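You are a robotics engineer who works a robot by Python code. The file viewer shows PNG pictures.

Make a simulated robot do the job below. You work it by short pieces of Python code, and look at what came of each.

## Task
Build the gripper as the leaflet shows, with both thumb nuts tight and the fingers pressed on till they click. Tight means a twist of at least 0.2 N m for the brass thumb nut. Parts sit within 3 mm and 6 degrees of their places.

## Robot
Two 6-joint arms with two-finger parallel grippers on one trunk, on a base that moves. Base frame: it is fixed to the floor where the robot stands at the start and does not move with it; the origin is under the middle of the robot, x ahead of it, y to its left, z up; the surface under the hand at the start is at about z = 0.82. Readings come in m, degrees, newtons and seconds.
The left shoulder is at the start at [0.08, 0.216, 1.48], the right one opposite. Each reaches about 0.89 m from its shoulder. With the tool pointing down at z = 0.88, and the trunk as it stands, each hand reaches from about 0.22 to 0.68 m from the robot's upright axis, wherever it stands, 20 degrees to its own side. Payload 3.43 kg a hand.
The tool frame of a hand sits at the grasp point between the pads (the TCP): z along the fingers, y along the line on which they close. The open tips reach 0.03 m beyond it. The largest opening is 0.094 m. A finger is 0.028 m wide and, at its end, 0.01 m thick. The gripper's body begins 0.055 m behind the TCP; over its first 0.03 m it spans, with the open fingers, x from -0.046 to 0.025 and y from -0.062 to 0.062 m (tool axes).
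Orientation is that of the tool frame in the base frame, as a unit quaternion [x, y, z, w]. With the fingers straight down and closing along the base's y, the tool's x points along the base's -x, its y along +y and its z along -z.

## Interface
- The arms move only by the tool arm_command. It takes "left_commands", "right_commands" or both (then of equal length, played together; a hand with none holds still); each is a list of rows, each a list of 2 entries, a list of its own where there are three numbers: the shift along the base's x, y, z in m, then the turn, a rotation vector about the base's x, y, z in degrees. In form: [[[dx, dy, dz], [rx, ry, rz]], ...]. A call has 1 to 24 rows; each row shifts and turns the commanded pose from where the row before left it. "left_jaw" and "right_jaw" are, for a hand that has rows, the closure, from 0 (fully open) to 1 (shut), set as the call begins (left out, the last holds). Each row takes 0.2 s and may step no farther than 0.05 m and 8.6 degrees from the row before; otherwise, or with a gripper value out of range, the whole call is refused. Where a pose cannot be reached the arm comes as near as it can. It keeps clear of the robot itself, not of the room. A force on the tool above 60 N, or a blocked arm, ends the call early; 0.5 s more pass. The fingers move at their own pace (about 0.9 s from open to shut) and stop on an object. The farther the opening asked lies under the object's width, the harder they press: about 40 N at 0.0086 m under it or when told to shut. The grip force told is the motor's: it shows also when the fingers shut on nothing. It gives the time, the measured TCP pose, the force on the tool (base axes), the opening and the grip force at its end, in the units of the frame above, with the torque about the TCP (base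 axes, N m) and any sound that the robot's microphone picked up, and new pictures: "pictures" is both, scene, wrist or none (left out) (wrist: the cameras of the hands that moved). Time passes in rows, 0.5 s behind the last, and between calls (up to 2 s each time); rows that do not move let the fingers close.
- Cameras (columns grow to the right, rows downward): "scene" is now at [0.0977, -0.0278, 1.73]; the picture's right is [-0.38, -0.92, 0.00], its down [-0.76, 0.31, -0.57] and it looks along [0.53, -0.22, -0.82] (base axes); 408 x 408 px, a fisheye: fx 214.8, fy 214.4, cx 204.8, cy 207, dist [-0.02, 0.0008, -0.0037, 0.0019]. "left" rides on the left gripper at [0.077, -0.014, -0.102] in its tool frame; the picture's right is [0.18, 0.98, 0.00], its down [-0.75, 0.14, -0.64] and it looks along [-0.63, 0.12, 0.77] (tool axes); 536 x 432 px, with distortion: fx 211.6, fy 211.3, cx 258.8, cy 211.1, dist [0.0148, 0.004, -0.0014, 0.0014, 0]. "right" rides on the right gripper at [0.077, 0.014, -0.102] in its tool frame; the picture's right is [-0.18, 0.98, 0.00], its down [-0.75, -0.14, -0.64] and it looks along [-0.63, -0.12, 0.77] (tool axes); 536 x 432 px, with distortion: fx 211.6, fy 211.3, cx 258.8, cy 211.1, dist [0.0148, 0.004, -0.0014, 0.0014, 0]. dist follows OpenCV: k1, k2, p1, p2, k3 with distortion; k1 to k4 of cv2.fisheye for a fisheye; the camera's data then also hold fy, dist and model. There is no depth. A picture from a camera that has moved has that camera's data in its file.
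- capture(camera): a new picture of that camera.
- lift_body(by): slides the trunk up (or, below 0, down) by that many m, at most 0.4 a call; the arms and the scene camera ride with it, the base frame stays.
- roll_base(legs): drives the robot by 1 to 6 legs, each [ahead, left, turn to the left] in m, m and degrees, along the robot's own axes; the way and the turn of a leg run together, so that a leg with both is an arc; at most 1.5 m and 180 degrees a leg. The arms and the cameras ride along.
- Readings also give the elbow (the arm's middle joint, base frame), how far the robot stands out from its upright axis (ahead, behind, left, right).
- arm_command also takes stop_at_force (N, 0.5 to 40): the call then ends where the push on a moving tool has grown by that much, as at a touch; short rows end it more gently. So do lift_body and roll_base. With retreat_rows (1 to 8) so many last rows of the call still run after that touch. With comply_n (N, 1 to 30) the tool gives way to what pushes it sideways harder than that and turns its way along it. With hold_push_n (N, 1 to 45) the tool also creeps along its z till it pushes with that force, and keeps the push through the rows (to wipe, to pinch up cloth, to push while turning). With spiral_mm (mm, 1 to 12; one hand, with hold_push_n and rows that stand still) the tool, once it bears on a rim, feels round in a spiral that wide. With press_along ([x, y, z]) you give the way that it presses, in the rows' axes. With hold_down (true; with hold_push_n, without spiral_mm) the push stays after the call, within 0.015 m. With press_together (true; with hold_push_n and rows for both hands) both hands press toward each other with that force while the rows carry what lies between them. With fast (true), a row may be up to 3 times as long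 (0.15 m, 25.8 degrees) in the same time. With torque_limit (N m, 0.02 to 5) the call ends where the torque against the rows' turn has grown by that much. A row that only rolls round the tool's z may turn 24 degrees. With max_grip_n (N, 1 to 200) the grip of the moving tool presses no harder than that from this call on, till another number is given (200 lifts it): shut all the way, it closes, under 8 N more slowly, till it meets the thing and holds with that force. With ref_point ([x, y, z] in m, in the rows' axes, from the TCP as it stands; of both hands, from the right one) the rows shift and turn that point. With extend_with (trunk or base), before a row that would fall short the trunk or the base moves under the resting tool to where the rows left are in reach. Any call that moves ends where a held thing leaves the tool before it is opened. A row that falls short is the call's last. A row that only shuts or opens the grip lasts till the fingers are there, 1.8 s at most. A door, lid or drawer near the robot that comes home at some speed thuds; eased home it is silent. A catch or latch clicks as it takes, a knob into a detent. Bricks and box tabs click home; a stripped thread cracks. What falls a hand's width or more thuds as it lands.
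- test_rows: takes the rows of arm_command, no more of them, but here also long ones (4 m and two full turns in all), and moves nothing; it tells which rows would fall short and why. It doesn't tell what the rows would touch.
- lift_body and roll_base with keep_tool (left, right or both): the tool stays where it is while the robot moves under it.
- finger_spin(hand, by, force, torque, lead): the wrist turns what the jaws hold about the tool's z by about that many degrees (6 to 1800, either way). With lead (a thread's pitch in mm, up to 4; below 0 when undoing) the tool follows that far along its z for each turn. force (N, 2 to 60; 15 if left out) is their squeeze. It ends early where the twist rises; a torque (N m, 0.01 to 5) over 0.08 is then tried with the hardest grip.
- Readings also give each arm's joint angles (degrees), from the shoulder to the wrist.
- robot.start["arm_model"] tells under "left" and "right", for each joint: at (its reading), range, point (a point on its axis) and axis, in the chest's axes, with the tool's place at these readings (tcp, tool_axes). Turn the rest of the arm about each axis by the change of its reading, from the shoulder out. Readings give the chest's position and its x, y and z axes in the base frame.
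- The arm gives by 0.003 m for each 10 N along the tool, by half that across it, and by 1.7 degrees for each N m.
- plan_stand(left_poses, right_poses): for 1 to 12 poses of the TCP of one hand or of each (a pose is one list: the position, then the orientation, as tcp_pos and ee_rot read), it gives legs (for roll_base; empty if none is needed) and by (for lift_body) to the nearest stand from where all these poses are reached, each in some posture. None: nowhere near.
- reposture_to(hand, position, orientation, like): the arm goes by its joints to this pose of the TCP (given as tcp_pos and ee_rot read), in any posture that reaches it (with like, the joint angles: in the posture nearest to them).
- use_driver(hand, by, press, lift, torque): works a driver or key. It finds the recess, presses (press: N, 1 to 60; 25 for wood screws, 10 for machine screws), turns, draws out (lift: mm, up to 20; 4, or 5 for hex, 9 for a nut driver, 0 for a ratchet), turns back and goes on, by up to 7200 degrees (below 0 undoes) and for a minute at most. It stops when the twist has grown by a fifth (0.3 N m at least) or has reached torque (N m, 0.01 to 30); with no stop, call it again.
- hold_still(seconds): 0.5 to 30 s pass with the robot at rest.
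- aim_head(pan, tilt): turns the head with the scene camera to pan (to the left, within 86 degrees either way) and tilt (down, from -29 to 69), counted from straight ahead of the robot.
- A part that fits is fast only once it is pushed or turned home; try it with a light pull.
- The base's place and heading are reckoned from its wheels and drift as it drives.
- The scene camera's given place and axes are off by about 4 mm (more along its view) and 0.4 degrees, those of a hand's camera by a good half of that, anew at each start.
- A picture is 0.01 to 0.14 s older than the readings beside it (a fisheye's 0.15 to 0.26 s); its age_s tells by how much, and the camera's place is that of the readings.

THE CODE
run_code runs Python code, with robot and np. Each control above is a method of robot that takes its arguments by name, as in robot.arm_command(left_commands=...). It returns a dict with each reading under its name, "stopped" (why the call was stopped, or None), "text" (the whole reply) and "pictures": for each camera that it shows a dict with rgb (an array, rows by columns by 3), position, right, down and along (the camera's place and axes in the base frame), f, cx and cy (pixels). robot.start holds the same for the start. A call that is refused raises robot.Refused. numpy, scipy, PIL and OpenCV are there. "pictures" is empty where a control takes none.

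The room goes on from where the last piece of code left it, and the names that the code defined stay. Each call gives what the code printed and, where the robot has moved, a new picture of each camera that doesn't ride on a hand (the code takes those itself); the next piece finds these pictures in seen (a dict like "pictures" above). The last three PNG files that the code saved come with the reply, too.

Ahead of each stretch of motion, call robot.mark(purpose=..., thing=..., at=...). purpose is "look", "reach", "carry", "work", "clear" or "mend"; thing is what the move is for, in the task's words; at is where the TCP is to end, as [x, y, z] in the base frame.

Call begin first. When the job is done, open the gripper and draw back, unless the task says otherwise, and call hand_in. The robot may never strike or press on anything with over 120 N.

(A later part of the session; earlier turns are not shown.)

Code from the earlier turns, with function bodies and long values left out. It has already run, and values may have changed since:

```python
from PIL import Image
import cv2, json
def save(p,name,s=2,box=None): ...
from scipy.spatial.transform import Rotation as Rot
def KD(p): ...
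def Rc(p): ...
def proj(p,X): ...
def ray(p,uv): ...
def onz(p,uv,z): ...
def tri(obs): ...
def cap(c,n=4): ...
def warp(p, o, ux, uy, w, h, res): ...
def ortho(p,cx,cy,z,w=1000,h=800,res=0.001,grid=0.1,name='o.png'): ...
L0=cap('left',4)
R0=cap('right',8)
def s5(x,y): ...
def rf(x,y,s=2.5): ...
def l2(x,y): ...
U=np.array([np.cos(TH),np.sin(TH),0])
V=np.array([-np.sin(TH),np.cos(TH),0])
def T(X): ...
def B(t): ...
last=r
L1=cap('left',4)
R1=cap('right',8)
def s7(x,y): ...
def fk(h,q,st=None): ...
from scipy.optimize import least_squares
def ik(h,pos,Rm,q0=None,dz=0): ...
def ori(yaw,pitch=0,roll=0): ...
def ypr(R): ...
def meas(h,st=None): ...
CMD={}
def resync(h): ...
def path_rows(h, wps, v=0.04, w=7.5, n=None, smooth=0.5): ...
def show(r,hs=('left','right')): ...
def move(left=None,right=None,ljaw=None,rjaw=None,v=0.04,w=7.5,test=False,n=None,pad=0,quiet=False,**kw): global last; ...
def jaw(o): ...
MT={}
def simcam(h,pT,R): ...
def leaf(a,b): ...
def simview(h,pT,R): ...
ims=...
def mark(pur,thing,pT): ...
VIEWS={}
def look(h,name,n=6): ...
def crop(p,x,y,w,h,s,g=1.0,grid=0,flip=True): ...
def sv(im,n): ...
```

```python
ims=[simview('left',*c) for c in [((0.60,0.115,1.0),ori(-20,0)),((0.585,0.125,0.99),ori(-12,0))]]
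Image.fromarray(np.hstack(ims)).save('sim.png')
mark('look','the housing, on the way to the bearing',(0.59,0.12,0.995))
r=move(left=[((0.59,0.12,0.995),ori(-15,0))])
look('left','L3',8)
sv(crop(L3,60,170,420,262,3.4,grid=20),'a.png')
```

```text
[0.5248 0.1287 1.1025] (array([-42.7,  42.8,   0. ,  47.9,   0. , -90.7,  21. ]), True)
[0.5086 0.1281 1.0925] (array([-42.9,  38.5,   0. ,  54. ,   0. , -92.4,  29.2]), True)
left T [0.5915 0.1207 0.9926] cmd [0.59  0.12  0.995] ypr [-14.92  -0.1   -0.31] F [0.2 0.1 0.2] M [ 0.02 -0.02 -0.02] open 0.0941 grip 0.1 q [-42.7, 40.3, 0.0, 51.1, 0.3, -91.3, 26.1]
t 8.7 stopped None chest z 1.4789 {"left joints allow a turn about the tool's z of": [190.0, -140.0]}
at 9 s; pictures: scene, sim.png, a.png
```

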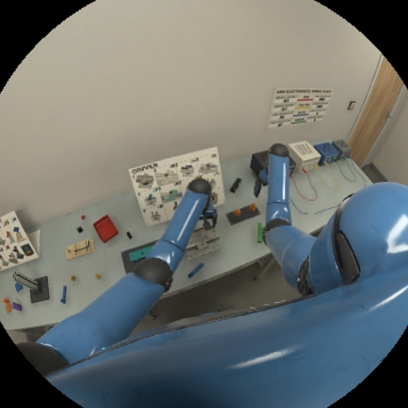

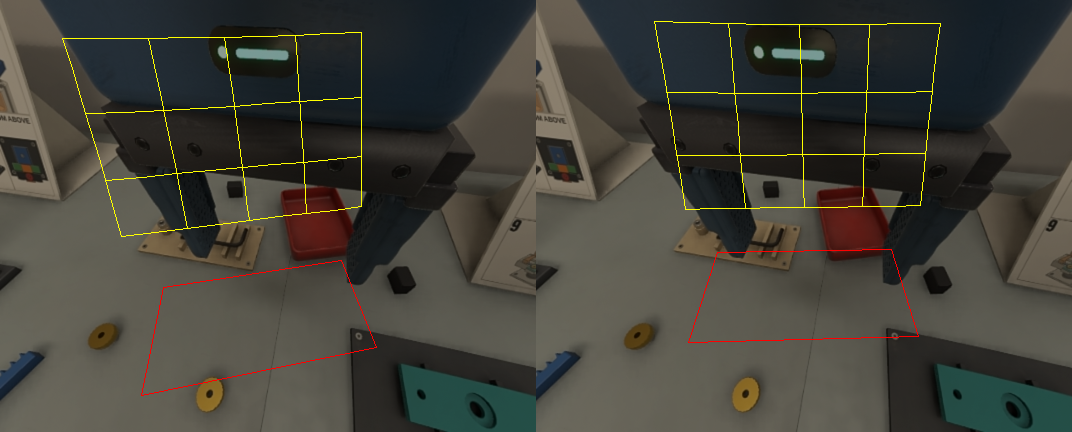

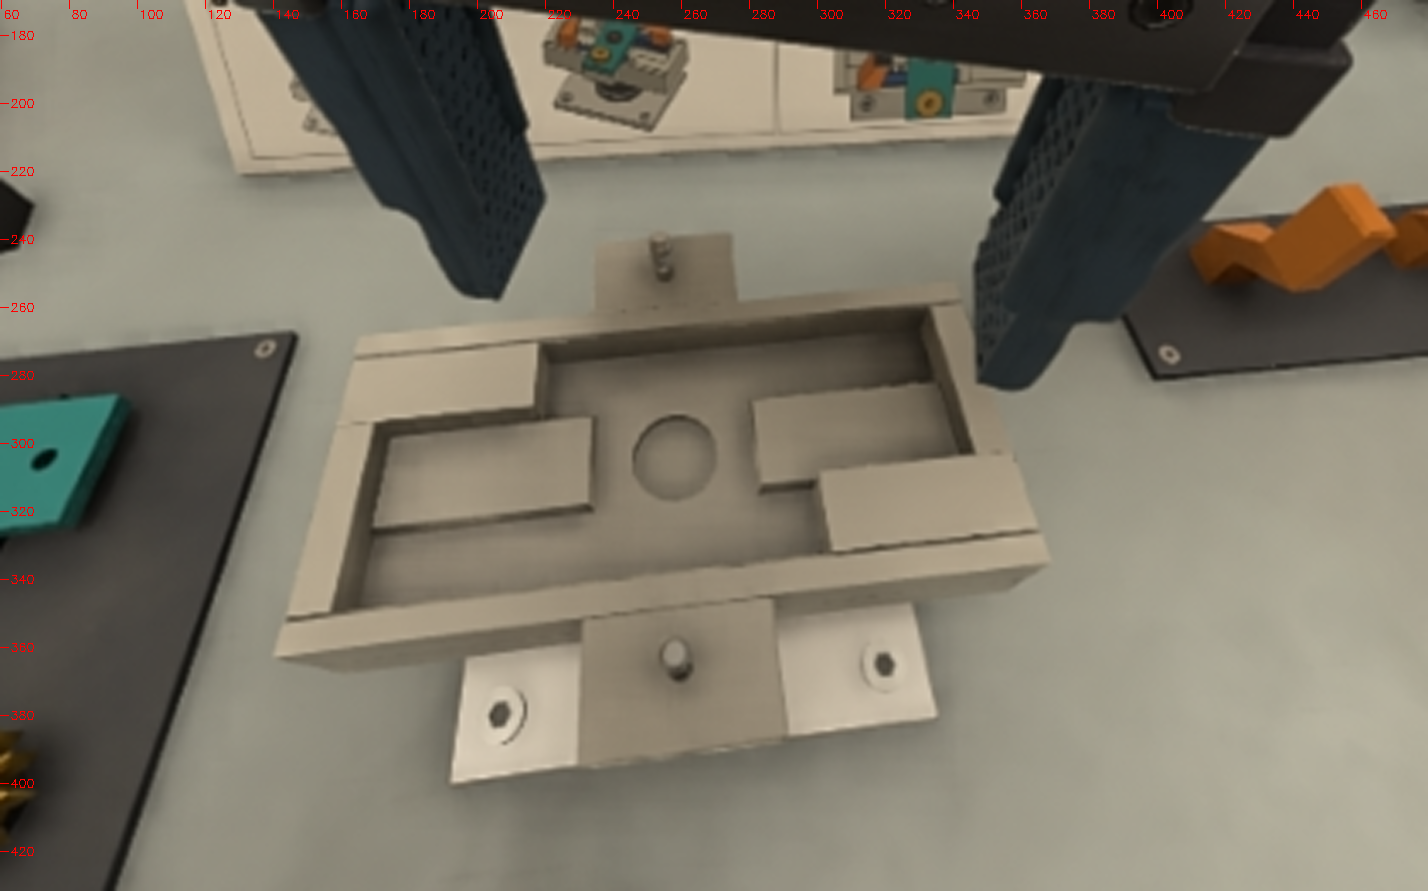

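```python
mark('reach','the first bearing',(0.55,0.385,0.94))
r=move(left=[((0.565,0.29,0.985),ori(-15,0)),((0.55,0.385,0.94),ori(-15,0))],ljaw=jaw(0.05))
look('left','L4',8)
sv(crop(L4,60,170,476,262,3,grid=20),'a.png')
```

```text
left T [0.5509 0.385  0.9404] cmd [0.55  0.385 0.94 ] ypr [-14.92   0.01  -0.51] F [-0.2  0.6  0. ] M [-0.01  0.02  0.02] open 0.0504 grip 0.1 q [-17.9, 9.3, 0.0, 90.5, 0.5, -99.8, 1.3]
t 10.7 stopped None chest z 1.4789 {"left joints allow a turn about the tool's z of": [170.0, -170.0]}
at 11 s; pictures: scene, a.png
```

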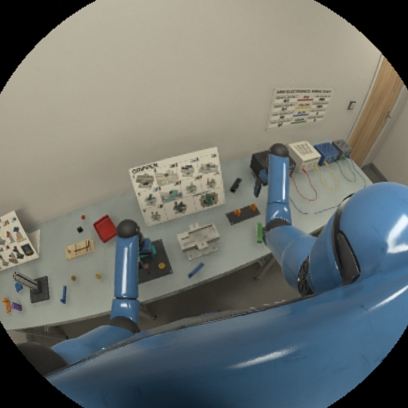

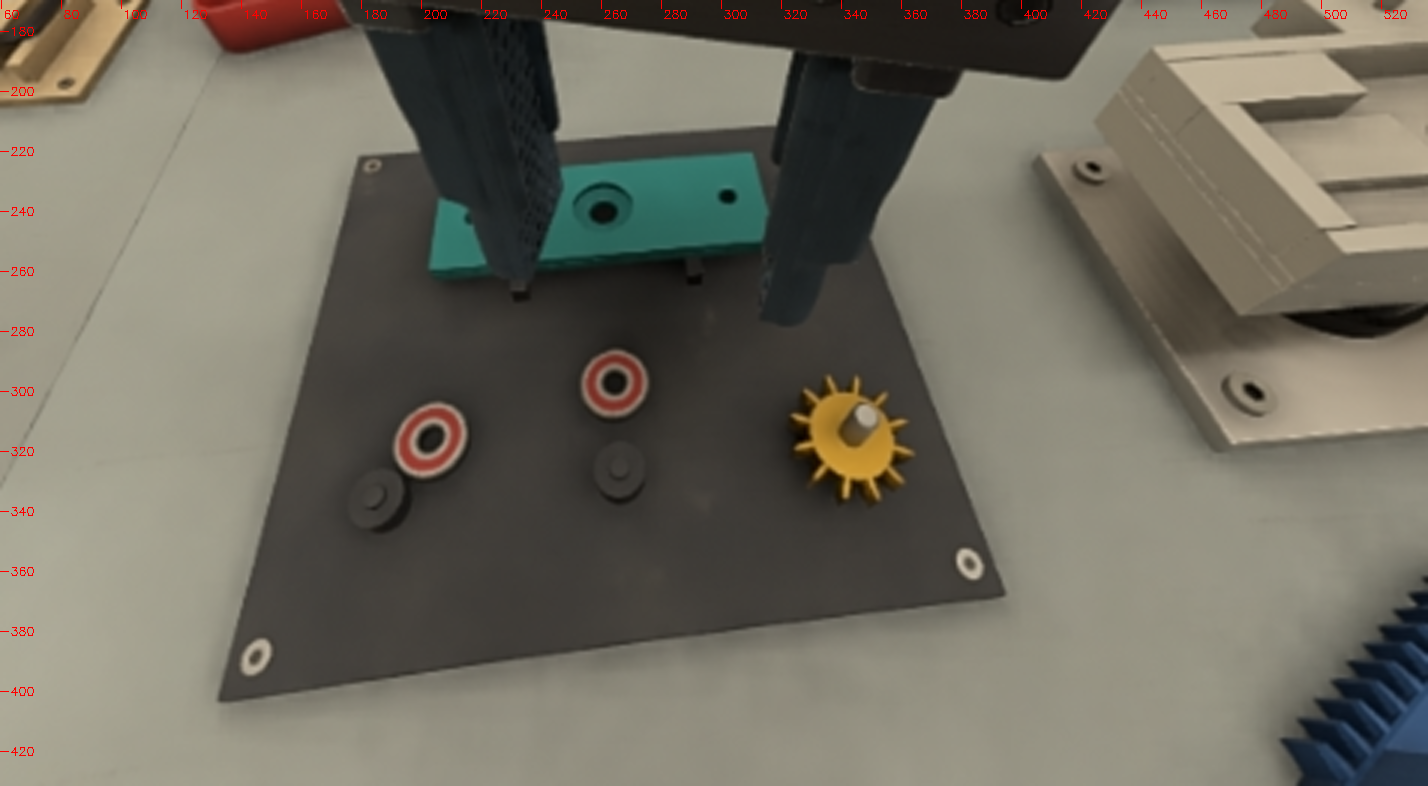

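```python
sv(np.vstack([np.hstack([crop(L0,155,190,75,75,9,0.6,10),crop(L0,335,215,75,75,9,0.6,10)]),np.hstack([crop(L3,155,190,75,75,9,0.5,10),crop(L3,335,215,75,75,9,0.5,10)])]),'a.png')
for nm in ('L1','L2','L3','L4'):
    p=VIEWS[nm]; t,R=meas('left',p['st']); t2,R2_,_=fk('left',p['st']['left_joint angles'],p['st'])
    print(nm,R.T@(p['position']-t),R2_.T@(p['position']-t2),np.degrees(Rot.from_matrix(R.T@Rc(p)@MT['left'][1].T).as_rotvec()),np.degrees(Rot.from_matrix(R2_.T@Rc(p)@MT['left'][1].T).as_rotvec()),p['st']['chest position'],p['st']['chest axes'][0])
print([robot.capture(camera='left')['pictures']['left']['position'] for i in range(2)])
```

```text
L1 [ 0.0756 -0.0128 -0.1023] [ 0.0751 -0.0131 -0.1026] [ 0. -0.  0.] [-0.0845  0.0027  0.0457] [0.2423, 0.1656, 1.4791] [0.7844, -0.6203, 0.0009]
L2 [ 0.0755 -0.0132 -0.103 ] [ 0.0758 -0.0138 -0.1023] [-0.1262 -0.0812  0.0598] [-0.0862 -0.0584  0.0771] [0.2449, 0.1665, 1.4789] [0.7847, -0.6199, -0.0002]
L3 [ 0.0767 -0.0137 -0.103 ] [ 0.0771 -0.0138 -0.1033] [-0.1489  0.0371  0.0431] [-0.1504  0.0964  0.0578] [0.245, 0.1664, 1.4789] [0.7847, -0.6198, -0.0003]
L4 [ 0.0764 -0.0128 -0.102 ] [ 0.0763 -0.0138 -0.1023] [-0.2184 -0.0748  0.1391] [-0.213  -0.0727  0.0702] [0.2451, 0.167, 1.4789] [0.7847, -0.6199, -0.0001]
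[array([ 0.6159, -0.0035,  1.0425]), array([ 0.6159, -0.0035,  1.0425])]
at 11 s; pictures: a.png
```

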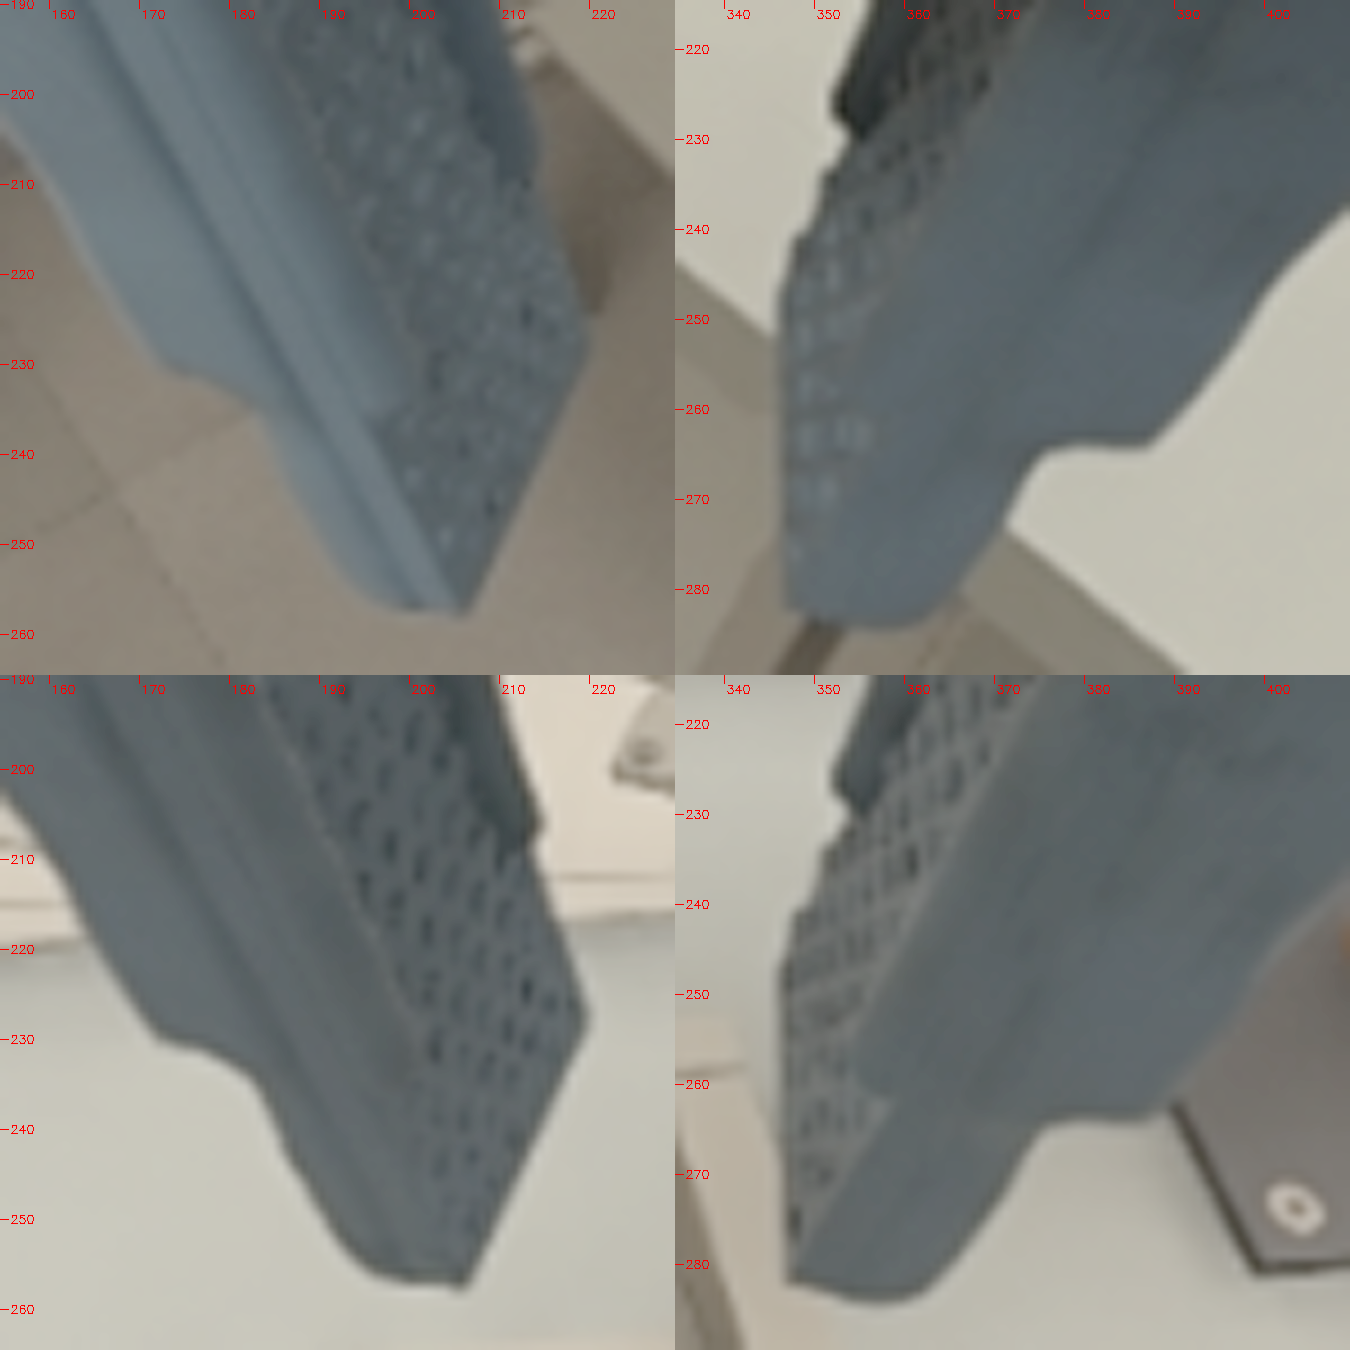

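```python
def F(x,y): return (535-x,431-y)
MT['left']=(np.array([0.0762,-0.0135,-0.1026]),Rot.from_rotvec(np.radians([-0.14,-0.02,0.065])).as_matrix()@MT['left'][1])
def toolcam(h):
    p=dict(L1 if h=='left' else R1); p['position']=MT[h][0]; p['right'],p['down'],p['along']=MT[h][1].T; return p
def onplane(p,uv,n,d):
    r_=ray(p,uv); n=np.array(n,float); t=(d-p['position']@n)/(r_@n); return p['position']+r_*t[:,None]
tc=toolcam('left')
print(onplane(tc,[F(206.5,258),F(220.3,228),F(215,207),F(199.5,234)],[0,1,0],0.047))
print(onplane(tc,[F(346.7,282.2),F(346,246),F(352,227),F(354.5,259)],[0,1,0],-0.047))
print(onplane(tc,[F(206.5,258),F(196,256),F(191,250),F(183,235),F(172,229.5),F(160,208)],[1,0,0],0.012))
print(onplane(tc,[F(346.7,282.2),F(362,283.5),F(370,274),F(375,264.5),F(387,264),F(401,246),F(431,211)],[1,0,0],0.012))
def tiles(items,r=14,s=12,g=0.8,cols=4):
    out=[]
    for it in items:
        p,x,y=it[:3]; im=crop(p,int(round(x))-r,int(round(y))-r,2*r,2*r,s,g,5)
        c=(int((x-round(x)+r+.5)*s),int((y-round(y)+r+.5)*s)); cv2.drawMarker(im,c,(0,255,0),cv2.MARKER_CROSS,10,1); out.append(im)
    while len(out)%cols: out.append(out[0]*0)
    return np.vstack([np.hstack(out[i:i+cols]) for i in range(0,len(out),cols)])
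def PF(p,XT):
    q=proj(p,B(np.atleast_2d(XT))); return q if p['model']=='fisheye' else np.array([535,431])-q
sv(tiles([(L1,358.3,335.8),(L4,183.7,224.8),(L3,137.5,272),(L1,420.8,394),(L3,72.4,304.6),(L4,302,235),(L4,444.3,185.3),(L3,165.3,268.8),(L4,505,254),(L3,140.3,362.7),(L4,503,187),(L3,218,270)]),'a.png')
```

```text
[[ 0.0128  0.047   0.0261]
 [-0.0139  0.047   0.0263]
 [-0.0158  0.047   0.0048]
 [ 0.0091  0.047   0.0031]]
[[ 0.0133 -0.047   0.0252]
 [-0.0135 -0.047   0.0242]
 [-0.018  -0.047   0.0081]
 [ 0.0071 -0.047   0.0067]]
[[ 0.012   0.0478  0.0277]
 [ 0.012   0.0554  0.0273]
 [ 0.012   0.0566  0.0198]
 [ 0.012   0.0562  0.0025]
 [ 0.012   0.0616 -0.0017]
 [ 0.012   0.0607 -0.0206]]
[[ 0.012  -0.0477  0.0278]
 [ 0.012  -0.0566  0.0259]
 [ 0.012  -0.057   0.0123]
 [ 0.012  -0.056   0.0012]
 [ 0.012  -0.0613 -0.0013]
 [ 0.012  -0.0609 -0.0186]
 [ 0.012  -0.0611 -0.043 ]]
at 11 s; pictures: a.png
```

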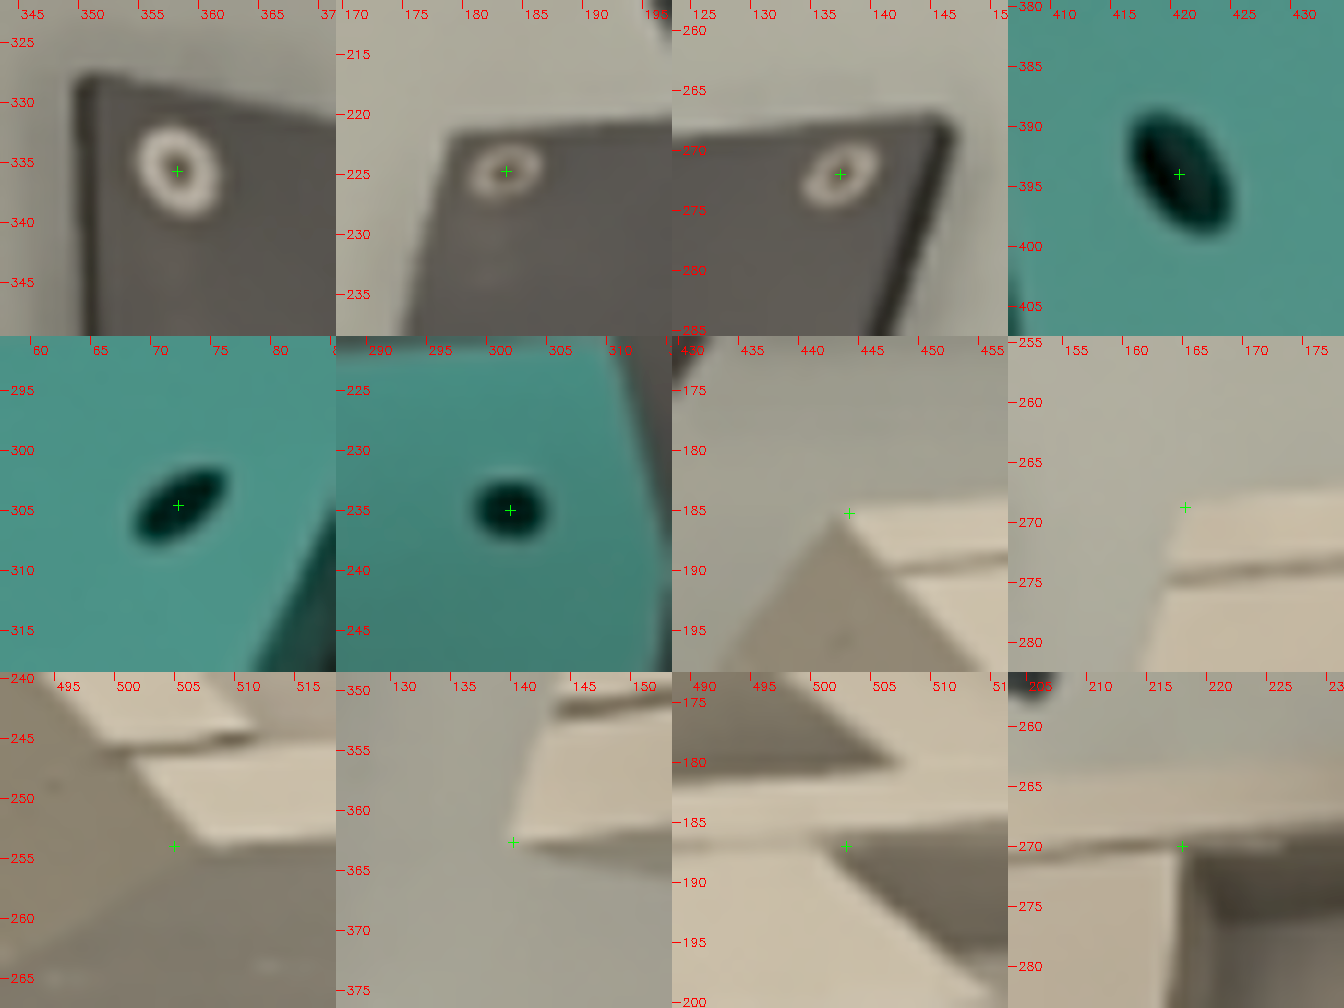

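```python
OBS={}
def ob(name,**kw):
    OBS.setdefault(name,{}).update(kw)
ob('scrFL',L1=(358.4,335.7),L4=(183.7,224.8))
ob('covHR',L3=(72.6,304.7),L4=(302,235))
ob('hFL',L3=(165,268.8),L4=(443.3,185.2))
ob('hNL',L3=(140,363.3),L4=(507.7,254.2))
ob('blkLa',L3=(217.8,270.3),L4=(500.3,187.3))
sv(tiles([(L3,93.5,285.5),(L4,310.7,220.5),(L1,410.5,419.5),(L4,202.5,259),(L3,217,288.7),(L4,514.5,199.5),(L3,169.3,294.3),(L4,467,204.3),(L3,156.7,349.5),(L4,512,244.5),(L3,234,292.3),(L4,522,207.5),(L1,248,263.3),(L4,81.7,197.3),(L3,234.3,241.3),(L4,262,297)]),'a.png')
sv(tiles([(L1,480,409),(L4,260.5,237.7),(L4,264.3,297.3),(L4,203,316),(L4,343.5,315),(L3,258,304)],r=24,s=10,cols=3),'b.png')
```

```text
at 11 s; pictures: a.png, b.png
```

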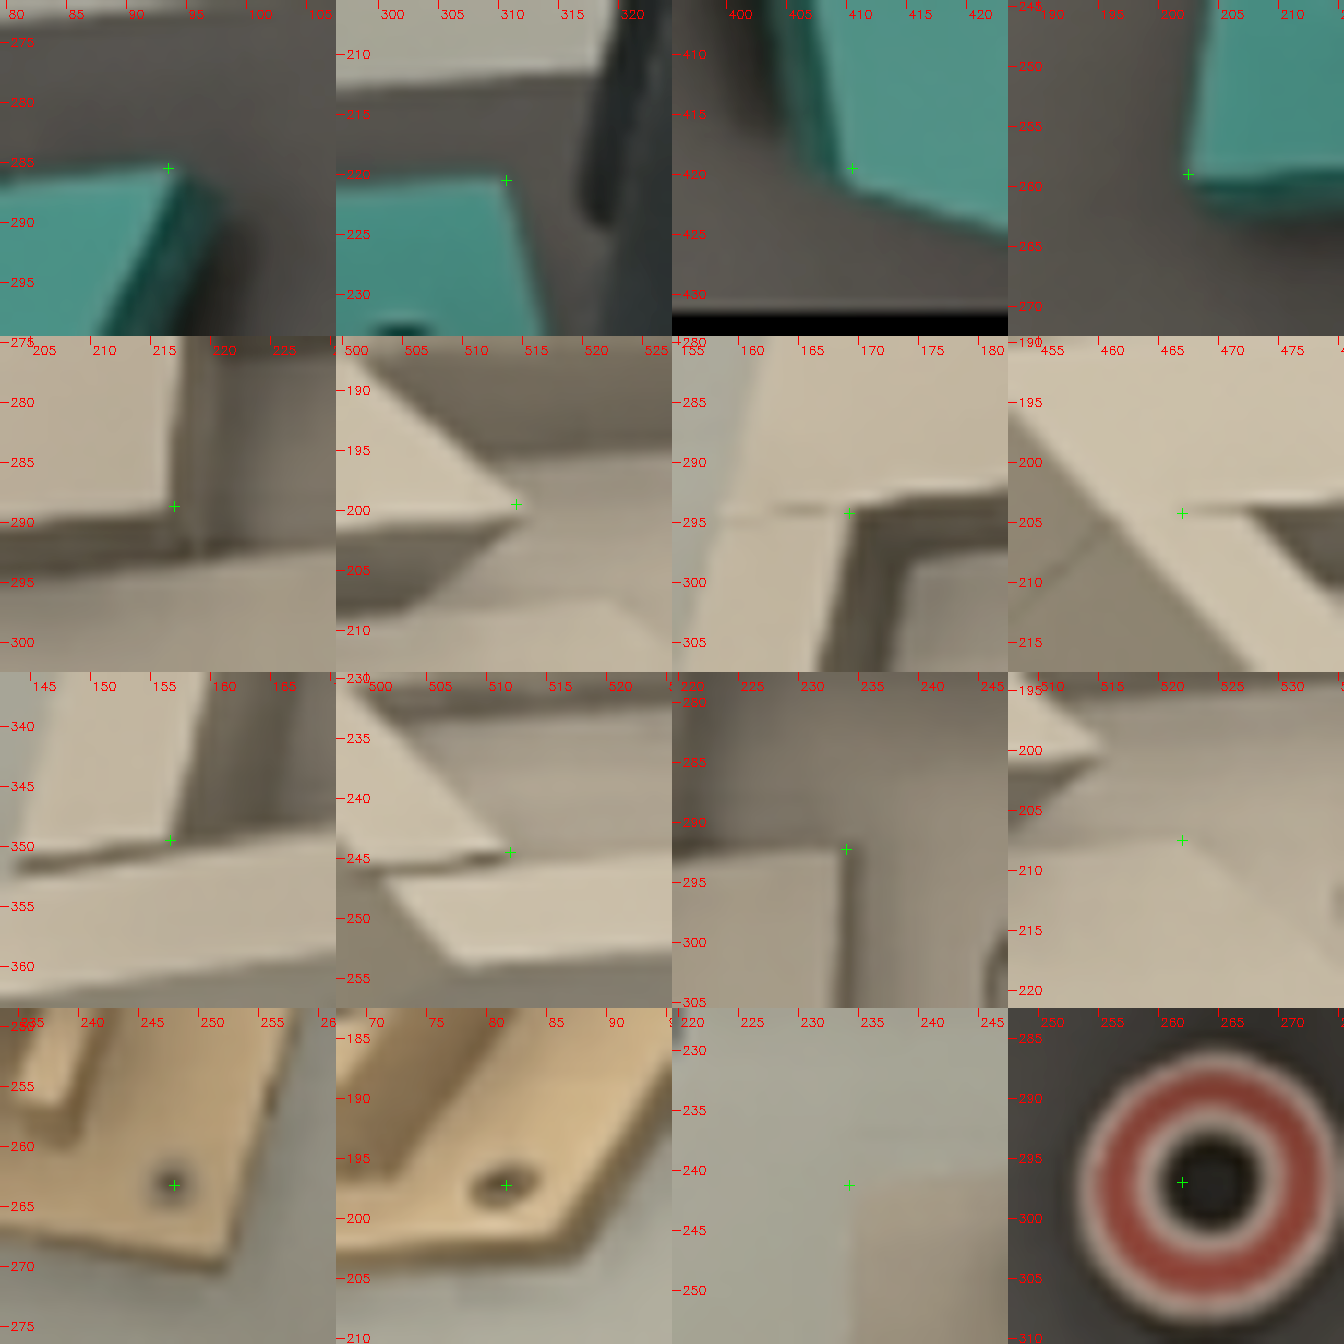

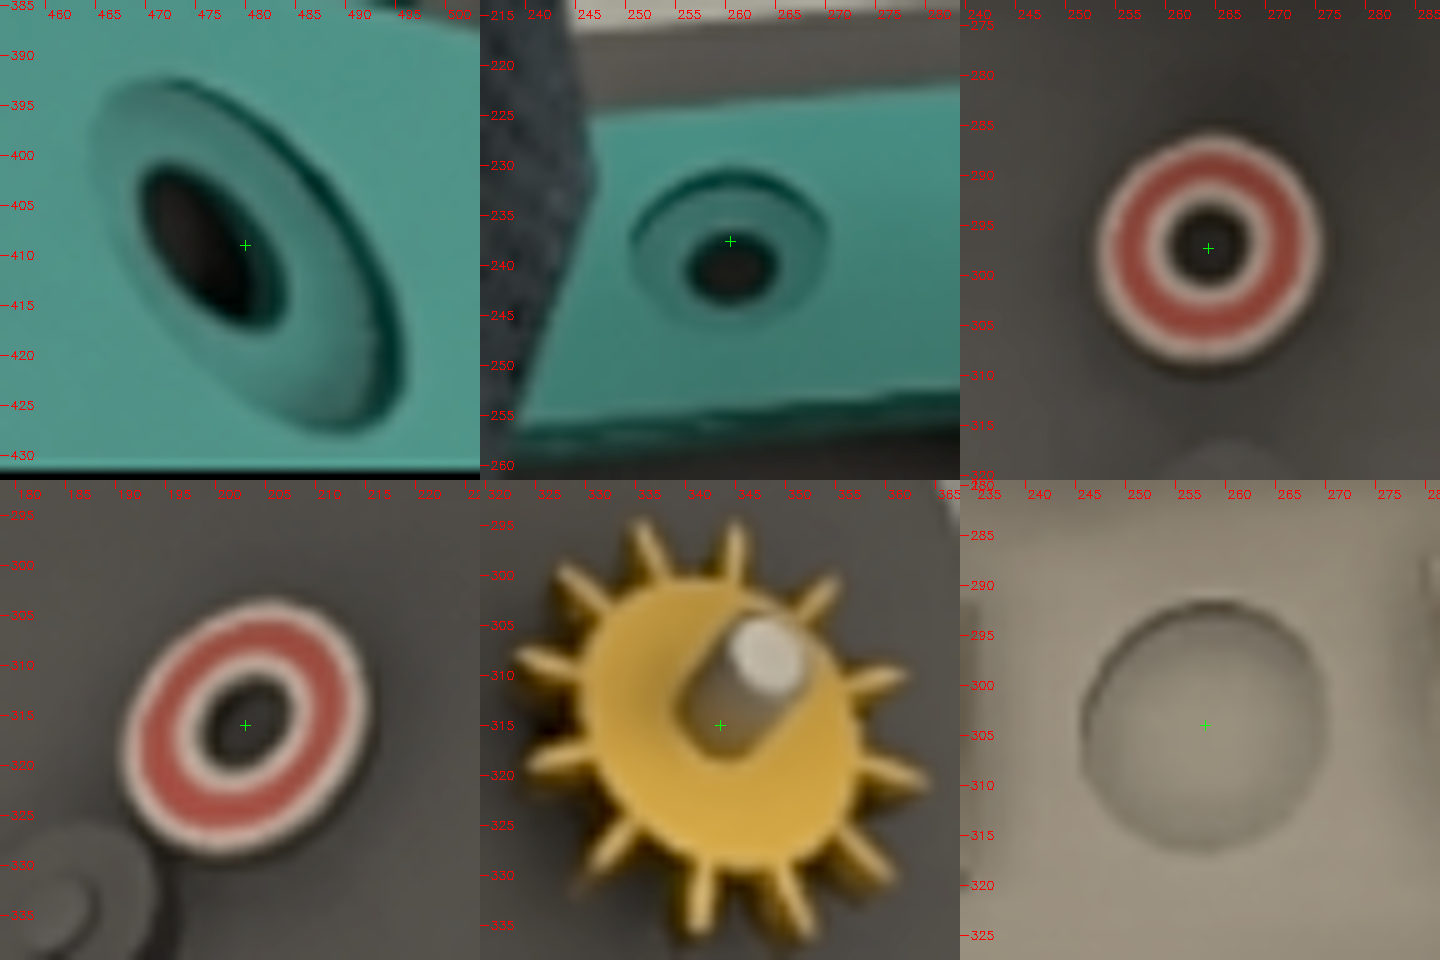

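```python
ob('covFR',L3=(94.3,285.2),L4=(310.6,220.1))
ob('covNL',L1=(409.7,420.8),L4=(202.3,259.7))
ob('blkLb',L3=(216.4,289.2),L4=(515.8,200.5))
ob('inFL',L3=(169.1,294.0),L4=(471.8,203.9))
ob('inNL',L3=(156.7,349.2),L4=(511.6,244.3))
ob('islL',L3=(233.5,292.2),L4=(522.2,207.6))
ob('wood',L1=(247.8,263.1),L4=(81.5,197.2))
ob('covC',L1=(476.5,409.1),L4=(260.6,240.3))
TIP={'left':[(0.0941,+1,+1,(206.5,258)),(0.0941,-1,+1,(220.3,228)),(0.0941,1,-1,(346.7,282.2)),(0.0941,-1,-1,(346,246.5))],'right':[]}
COR={h:np.zeros(6) for h in('left','right','scene')}; VC={}; PT={}
def adj(p,d):
    q=dict(p); R=Rc(p); q['position']=p['position']+R@d[:3]*1e-3; R=R@Rot.from_rotvec(np.radians(d[3:])).as_matrix(); q['right'],q['down'],q['along']=R.T; return q
def C(n):
    p=VIEWS[n]; return adj(p,COR[p['hand']]+VC.get(n,np.zeros(6)))
def uvn(n,xy): return xy if VIEWS[n]['hand']=='scene' else F(*xy)
VS={'L1':(1.2,0.1),'R1':(1.2,0.1),'S1':(1.2,0.1)}
SAMEZ=[]
def ba(verbose=True):
    global VC,TIPP
    names=[k for k in OBS if len(OBS[k])>1]; vs=sorted({v for k in names for v in OBS[k]}); hs=['left','right','scene']
    X0=np.array([tri([(C(v),uvn(v,xy)) for v,xy in OBS[k].items()])[0] for k in names])*1e3
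    x0=np.r_[np.concatenate([COR[h] for h in hs]),13.5,0,28.5,np.zeros(6*len(vs)),X0.ravel()]
    byv={v:([i for i,k in enumerate(names) if v in OBS[k]],np.array([uvn(v,OBS[k][v]) for k in names if v in OBS[k]])) for v in vs}
    def f(x,det=False):
        cor=dict(zip(hs,x[:18].reshape(3,6))); a,b,c=x[18:21]; vc=x[21:21+6*len(vs)].reshape(-1,6); X=x[21+6*len(vs):].reshape(-1,3)*1e-3
        res=[];D={}
        for i,v in enumerate(vs):
            e=proj(adj(VIEWS[v],cor[VIEWS[v]['hand']]+vc[i]),X[byv[v][0]])-byv[v][1]; D[v]=e; res.append(e.ravel()/(0.35 if VIEWS[v]['hand']=='left' else 0.5))
            s=VS.get(v,(0.4,0.07)); res.append(vc[i]/np.repeat(s,3))
        for h in hs:
            res.append(cor[h]/np.repeat((2.5,0.3) if h!='scene' else (4,0.4),3))
            if h!='scene' and TIP[h]:
                e=proj(adj(toolcam(h),cor[h]),[[sx*a*1e-3,sy*(o/2+b*1e-3),c*1e-3] for o,sx,sy,_ in TIP[h]])-np.array([F(*t[3]) for t in TIP[h]]); D['tip'+h]=e; res.append(e.ravel()/0.7)
        for g in SAMEZ:
            z=np.array([X[names.index(k),2] for k in g if k in names]); res.append((z-z.mean())/0.0002)
        res.append([(a-13.5)/1,b/0.5,(c-29)/1.5])
        return D if det else np.concatenate(res)
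    s=least_squares(f,x0,loss='soft_l1',f_scale=2); x=s.x
    for i,h in enumerate(hs): COR[h]=x[6*i:6*i+6]
    TIPP=x[18:21]
    VC=dict(zip(vs,x[21:21+6*len(vs)].reshape(-1,6)))
    for k,X in zip(names,x[21+6*len(vs):].reshape(-1,3)): PT[k]=T(X*1e-3)
    D=f(x,True)
    print('cor',{h:np.round(COR[h],2) for h in hs},'tip',TIPP)
    for v in D:
        bad=[(names[byv[v][0][i]],np.round(e,1)) for i,e in enumerate(D[v]) if np.abs(e).max()>0.9] if v in byv else np.round(D[v],1).tolist()
        if verbose or (v in byv and bad): print(v,'rms %.2f'%np.sqrt((D[v]**2).mean()),np.round(VC.get(v,0),2),bad)
    if verbose:
        for k in names: print(k,PT[k])
SAMEZ=[['covHR','covFR','covNL'],['hFL','hNL']]
ba()
def Z_(n,xy,z): return T(onz(C(n),[uvn(n,q) for q in np.atleast_2d(xy)],z))
for z in (0.83,0.834): print(Z_('L4',[(264.3,297),(253.1,297.3),(275.6,297.1),(264.5,286.1),(264,308.7)],z))
```

```text
cor {'left': array([ 0.2 , -1.41,  1.14,  0.17,  0.02,  0.06]), 'right': array([-0.,  0.,  0., -0., -0.,  0.]), 'scene': array([-0.,  0., -0., -0., -0., -0.])} tip [13.4479  0.1692 28.3652]
L1 rms 0.04 [ 0.15 -0.59 -0.32  0.02 -0.01  0.03] []
L3 rms 0.12 [-0.05 -0.06 -0.01  0.01 -0.01  0.01] []
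L4 rms 0.10 [ 0.05  0.12  0.04 -0.01  0.02 -0.03] []
tipleft rms 0.19 0 [[-0.1, -0.1], [-0.1, 0.3], [-0.1, 0.1], [0.2, -0.3]]
scrFL [0.6517 0.4973 0.8263]
covHR [0.6135 0.3513 0.8421]
hFL [0.6139 0.2248 0.9091]
hNL [0.5401 0.223  0.9091]
blkLa [0.6079 0.1751 0.9093]
covFR [0.6348 0.3378 0.8422]
covNL [0.5897 0.4609 0.8422]
blkLb [0.5903 0.1747 0.9089]
inFL [0.589  0.2149 0.9093]
inNL [0.5478 0.2137 0.909 ]
islL [0.5898 0.161  0.8997]
wood [0.7143 0.6501 0.8248]
covC [0.6122 0.3994 0.8385]
[[0.55   0.3979 0.83  ]
 [0.5506 0.409  0.83  ]
 [0.5491 0.3868 0.83  ]
 [0.5611 0.3973 0.83  ]
 [0.5389 0.3986 0.83  ]]
[[0.5486 0.3978 0.834 ]
 [0.5491 0.4087 0.834 ]
 [0.5477 0.3869 0.834 ]
 [0.5595 0.3972 0.834 ]
 [0.5377 0.3986 0.834 ]]
at 11 s; pictures: none, as the robot has not moved
```

```python
def orthoT(n,u,v,z,w=0.2,h=0.15,res=0.00015,grid=0.01,g=0.8,yaw=0):
    p=C(n) if isinstance(n,str) else n; W,H=int(w/res),int(h/res)
    c,s=np.cos(np.radians(yaw)),np.sin(np.radians(yaw)); uu=c*U+s*V; vv=-s*U+c*V
    im=warp(p,B([u,v,z]),-vv,-uu,W,H,res); im=(255*(im/255.)**g).astype(np.uint8)
    if grid:
        ov=im.copy(); u0,v0=(u,v) if yaw==0 else (0,0); lab=[]
        for x in np.arange(np.ceil((u0-h/2)/grid)*grid,u0+h/2,grid):
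            j=int(round(H/2-(x-u0)/res)); cv2.line(ov,(0,j),(W,j),(0,255,255),1); lab.append(('%.0f'%(x*1e3),(2,j-2)))
        for y in np.arange(np.ceil((v0-w/2)/grid)*grid,v0+w/2,grid):
            i=int(round(W/2-(y-v0)/res)); cv2.line(ov,(i,0),(i,H),(0,255,255),1); lab.append(('%.0f'%(y*1e3),(i+2,12)))
        im=cv2.addWeighted(im,0.8,ov,0.2,0)
        for t,o in lab: cv2.putText(im,t,o,0,0.4,(255,0,0),1)
    return im
def PL(n,xy,nT,d): return T(onplane(C(n),[uvn(n,q) for q in np.atleast_2d(xy)],B(nT),d))
print(PL('L4',[(520,195.2),(512,195.7)],[1,0,0],0.6075),PL('L3',[(225,276),(300,268)],[1,0,0],0.607),PL('L3',[(167.3,340)],[0,1,0],0.2138))
print(Z_('L3',[(341.7,253.2),(368.3,335),(140,363.3),(165,268.8)],0.9091))
sv(orthoT('L3',0.575,0.143,0.9091),'a.png')
sv(crop(L3,215,225,140,180,6,0.8,10),'b.png')
```

```text
[[0.6075 0.1456 0.8972]
 [0.6075 0.1533 0.8971]] [[0.607  0.1703 0.8987]
 [0.607  0.0968 0.9047]] [[0.5564 0.2138 0.8944]]
[[0.6178 0.0534 0.9091]
 [0.5447 0.0529 0.9091]
 [0.5401 0.2229 0.9091]
 [0.6138 0.2248 0.9091]]
at 11 s; pictures: a.png, b.png
```

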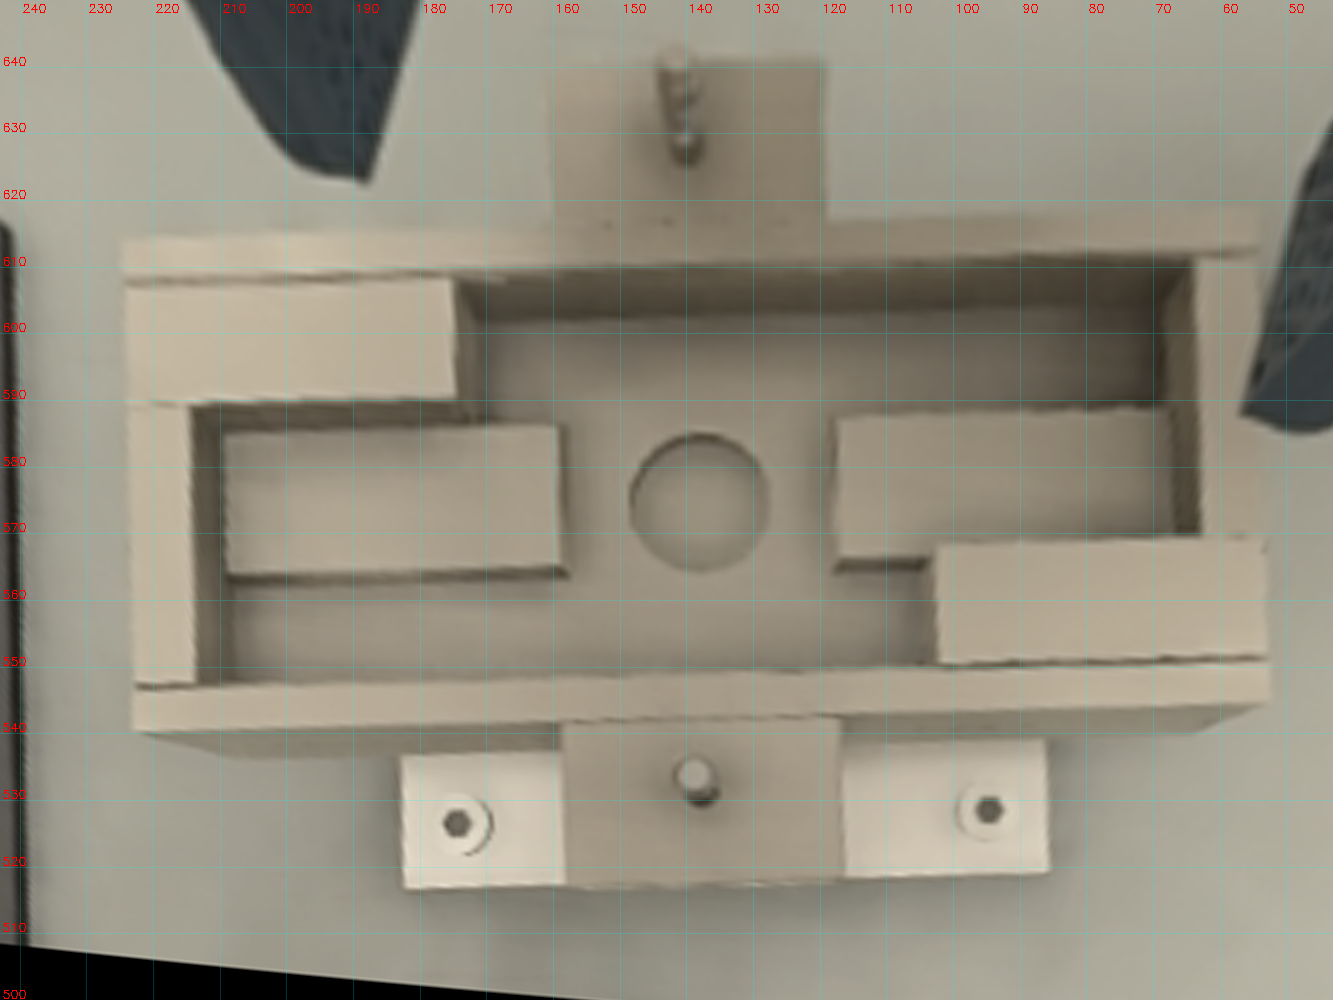

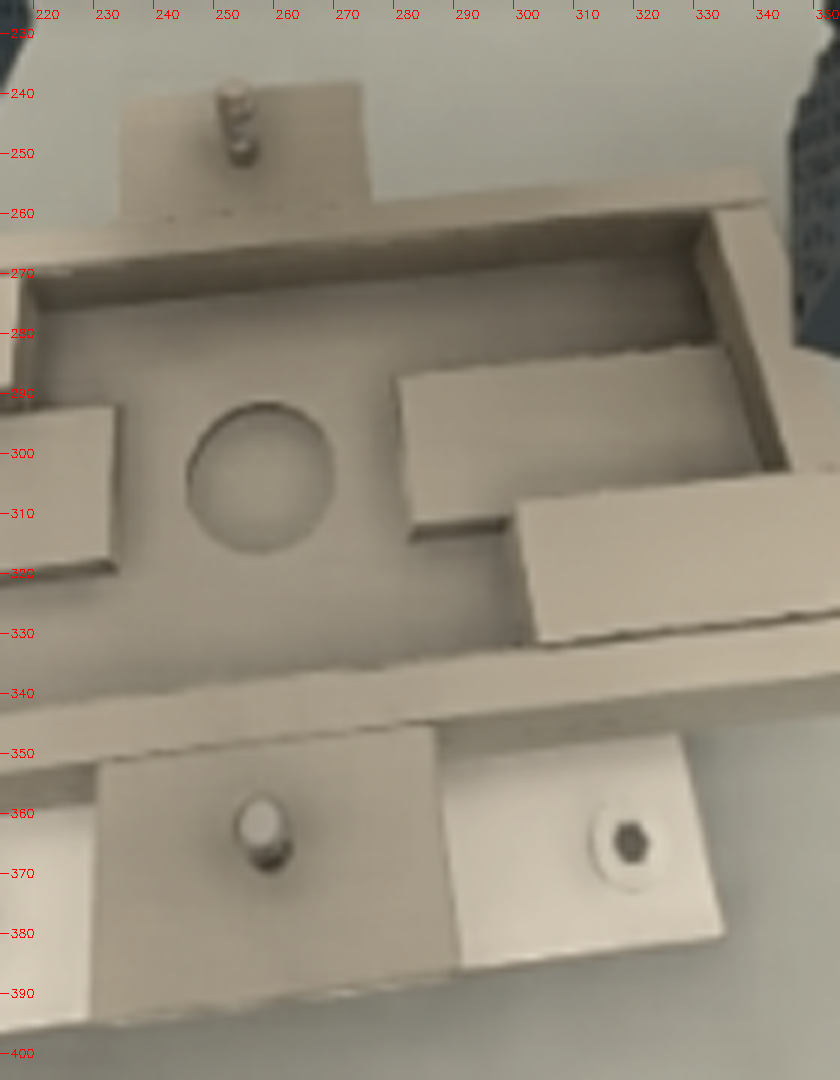

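```python
HC=np.array([0.5792,0.1388,0.9091]); HY=1.5
def H(a,b,z): 
    c,s=np.cos(np.radians(HY)),np.sin(np.radians(HY)); return np.array([HC[0]+c*a-s*b,HC[1]+s*a+c*b,z])
def toH(X):
    X=np.atleast_2d(X); c,s=np.cos(np.radians(HY)),np.sin(np.radians(HY)); d=X[:,:2]-HC[:2]; return np.c_[d[:,0]*c+d[:,1]*s,-d[:,0]*s+d[:,1]*c,X[:,2]]
def tcp_of(n):
    p=VIEWS[n]; h=p['hand']; q=adj(p,VC.get(n,np.zeros(6))); R=Rc(q)@MT[h][1].T; return T(q['position']-R@MT[h][0]),R
def rep(n):
    p=VIEWS[n]; t,R=tcp_of(n); print(n,'tcp from cam',t,'err',(t-T(p['cmd'][0]))*1e3,'ypr',np.round(ypr(R),2))
mark('reach','the first bearing',(0.549,0.3978,0.8585))
r=move(left=[((0.5485,0.3975,0.868),ori(-15,0,0.3))],ljaw=jaw(0.034),v=0.03)
look('left','L5',4); rep('L5')
sv(crop(L5,100,170,360,230,4,0.8,grid=20),'a.png')
```

```text
left T [0.5478 0.3969 0.8659] cmd [0.5485 0.3975 0.868 ] ypr [-14.77   0.1    0.05] F [-0.4 -0.2 -0.6] M [ 0.03 -0.02  0.02] open 0.0343 grip 0.1 q [-16.8, 8.9, 0.0, 77.7, 0.0, -86.6, 0.2]
t 11.9 stopped None chest z 1.4789 {"left joints allow a turn about the tool's z of": [170.0, -170.0]}
L5 tcp from cam [0.5465 0.3958 0.867 ] err [-1.9525 -1.7047 -1.0081] ypr [-14.96  -0.01   0.  ]
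at 12 s; pictures: scene, a.png
```

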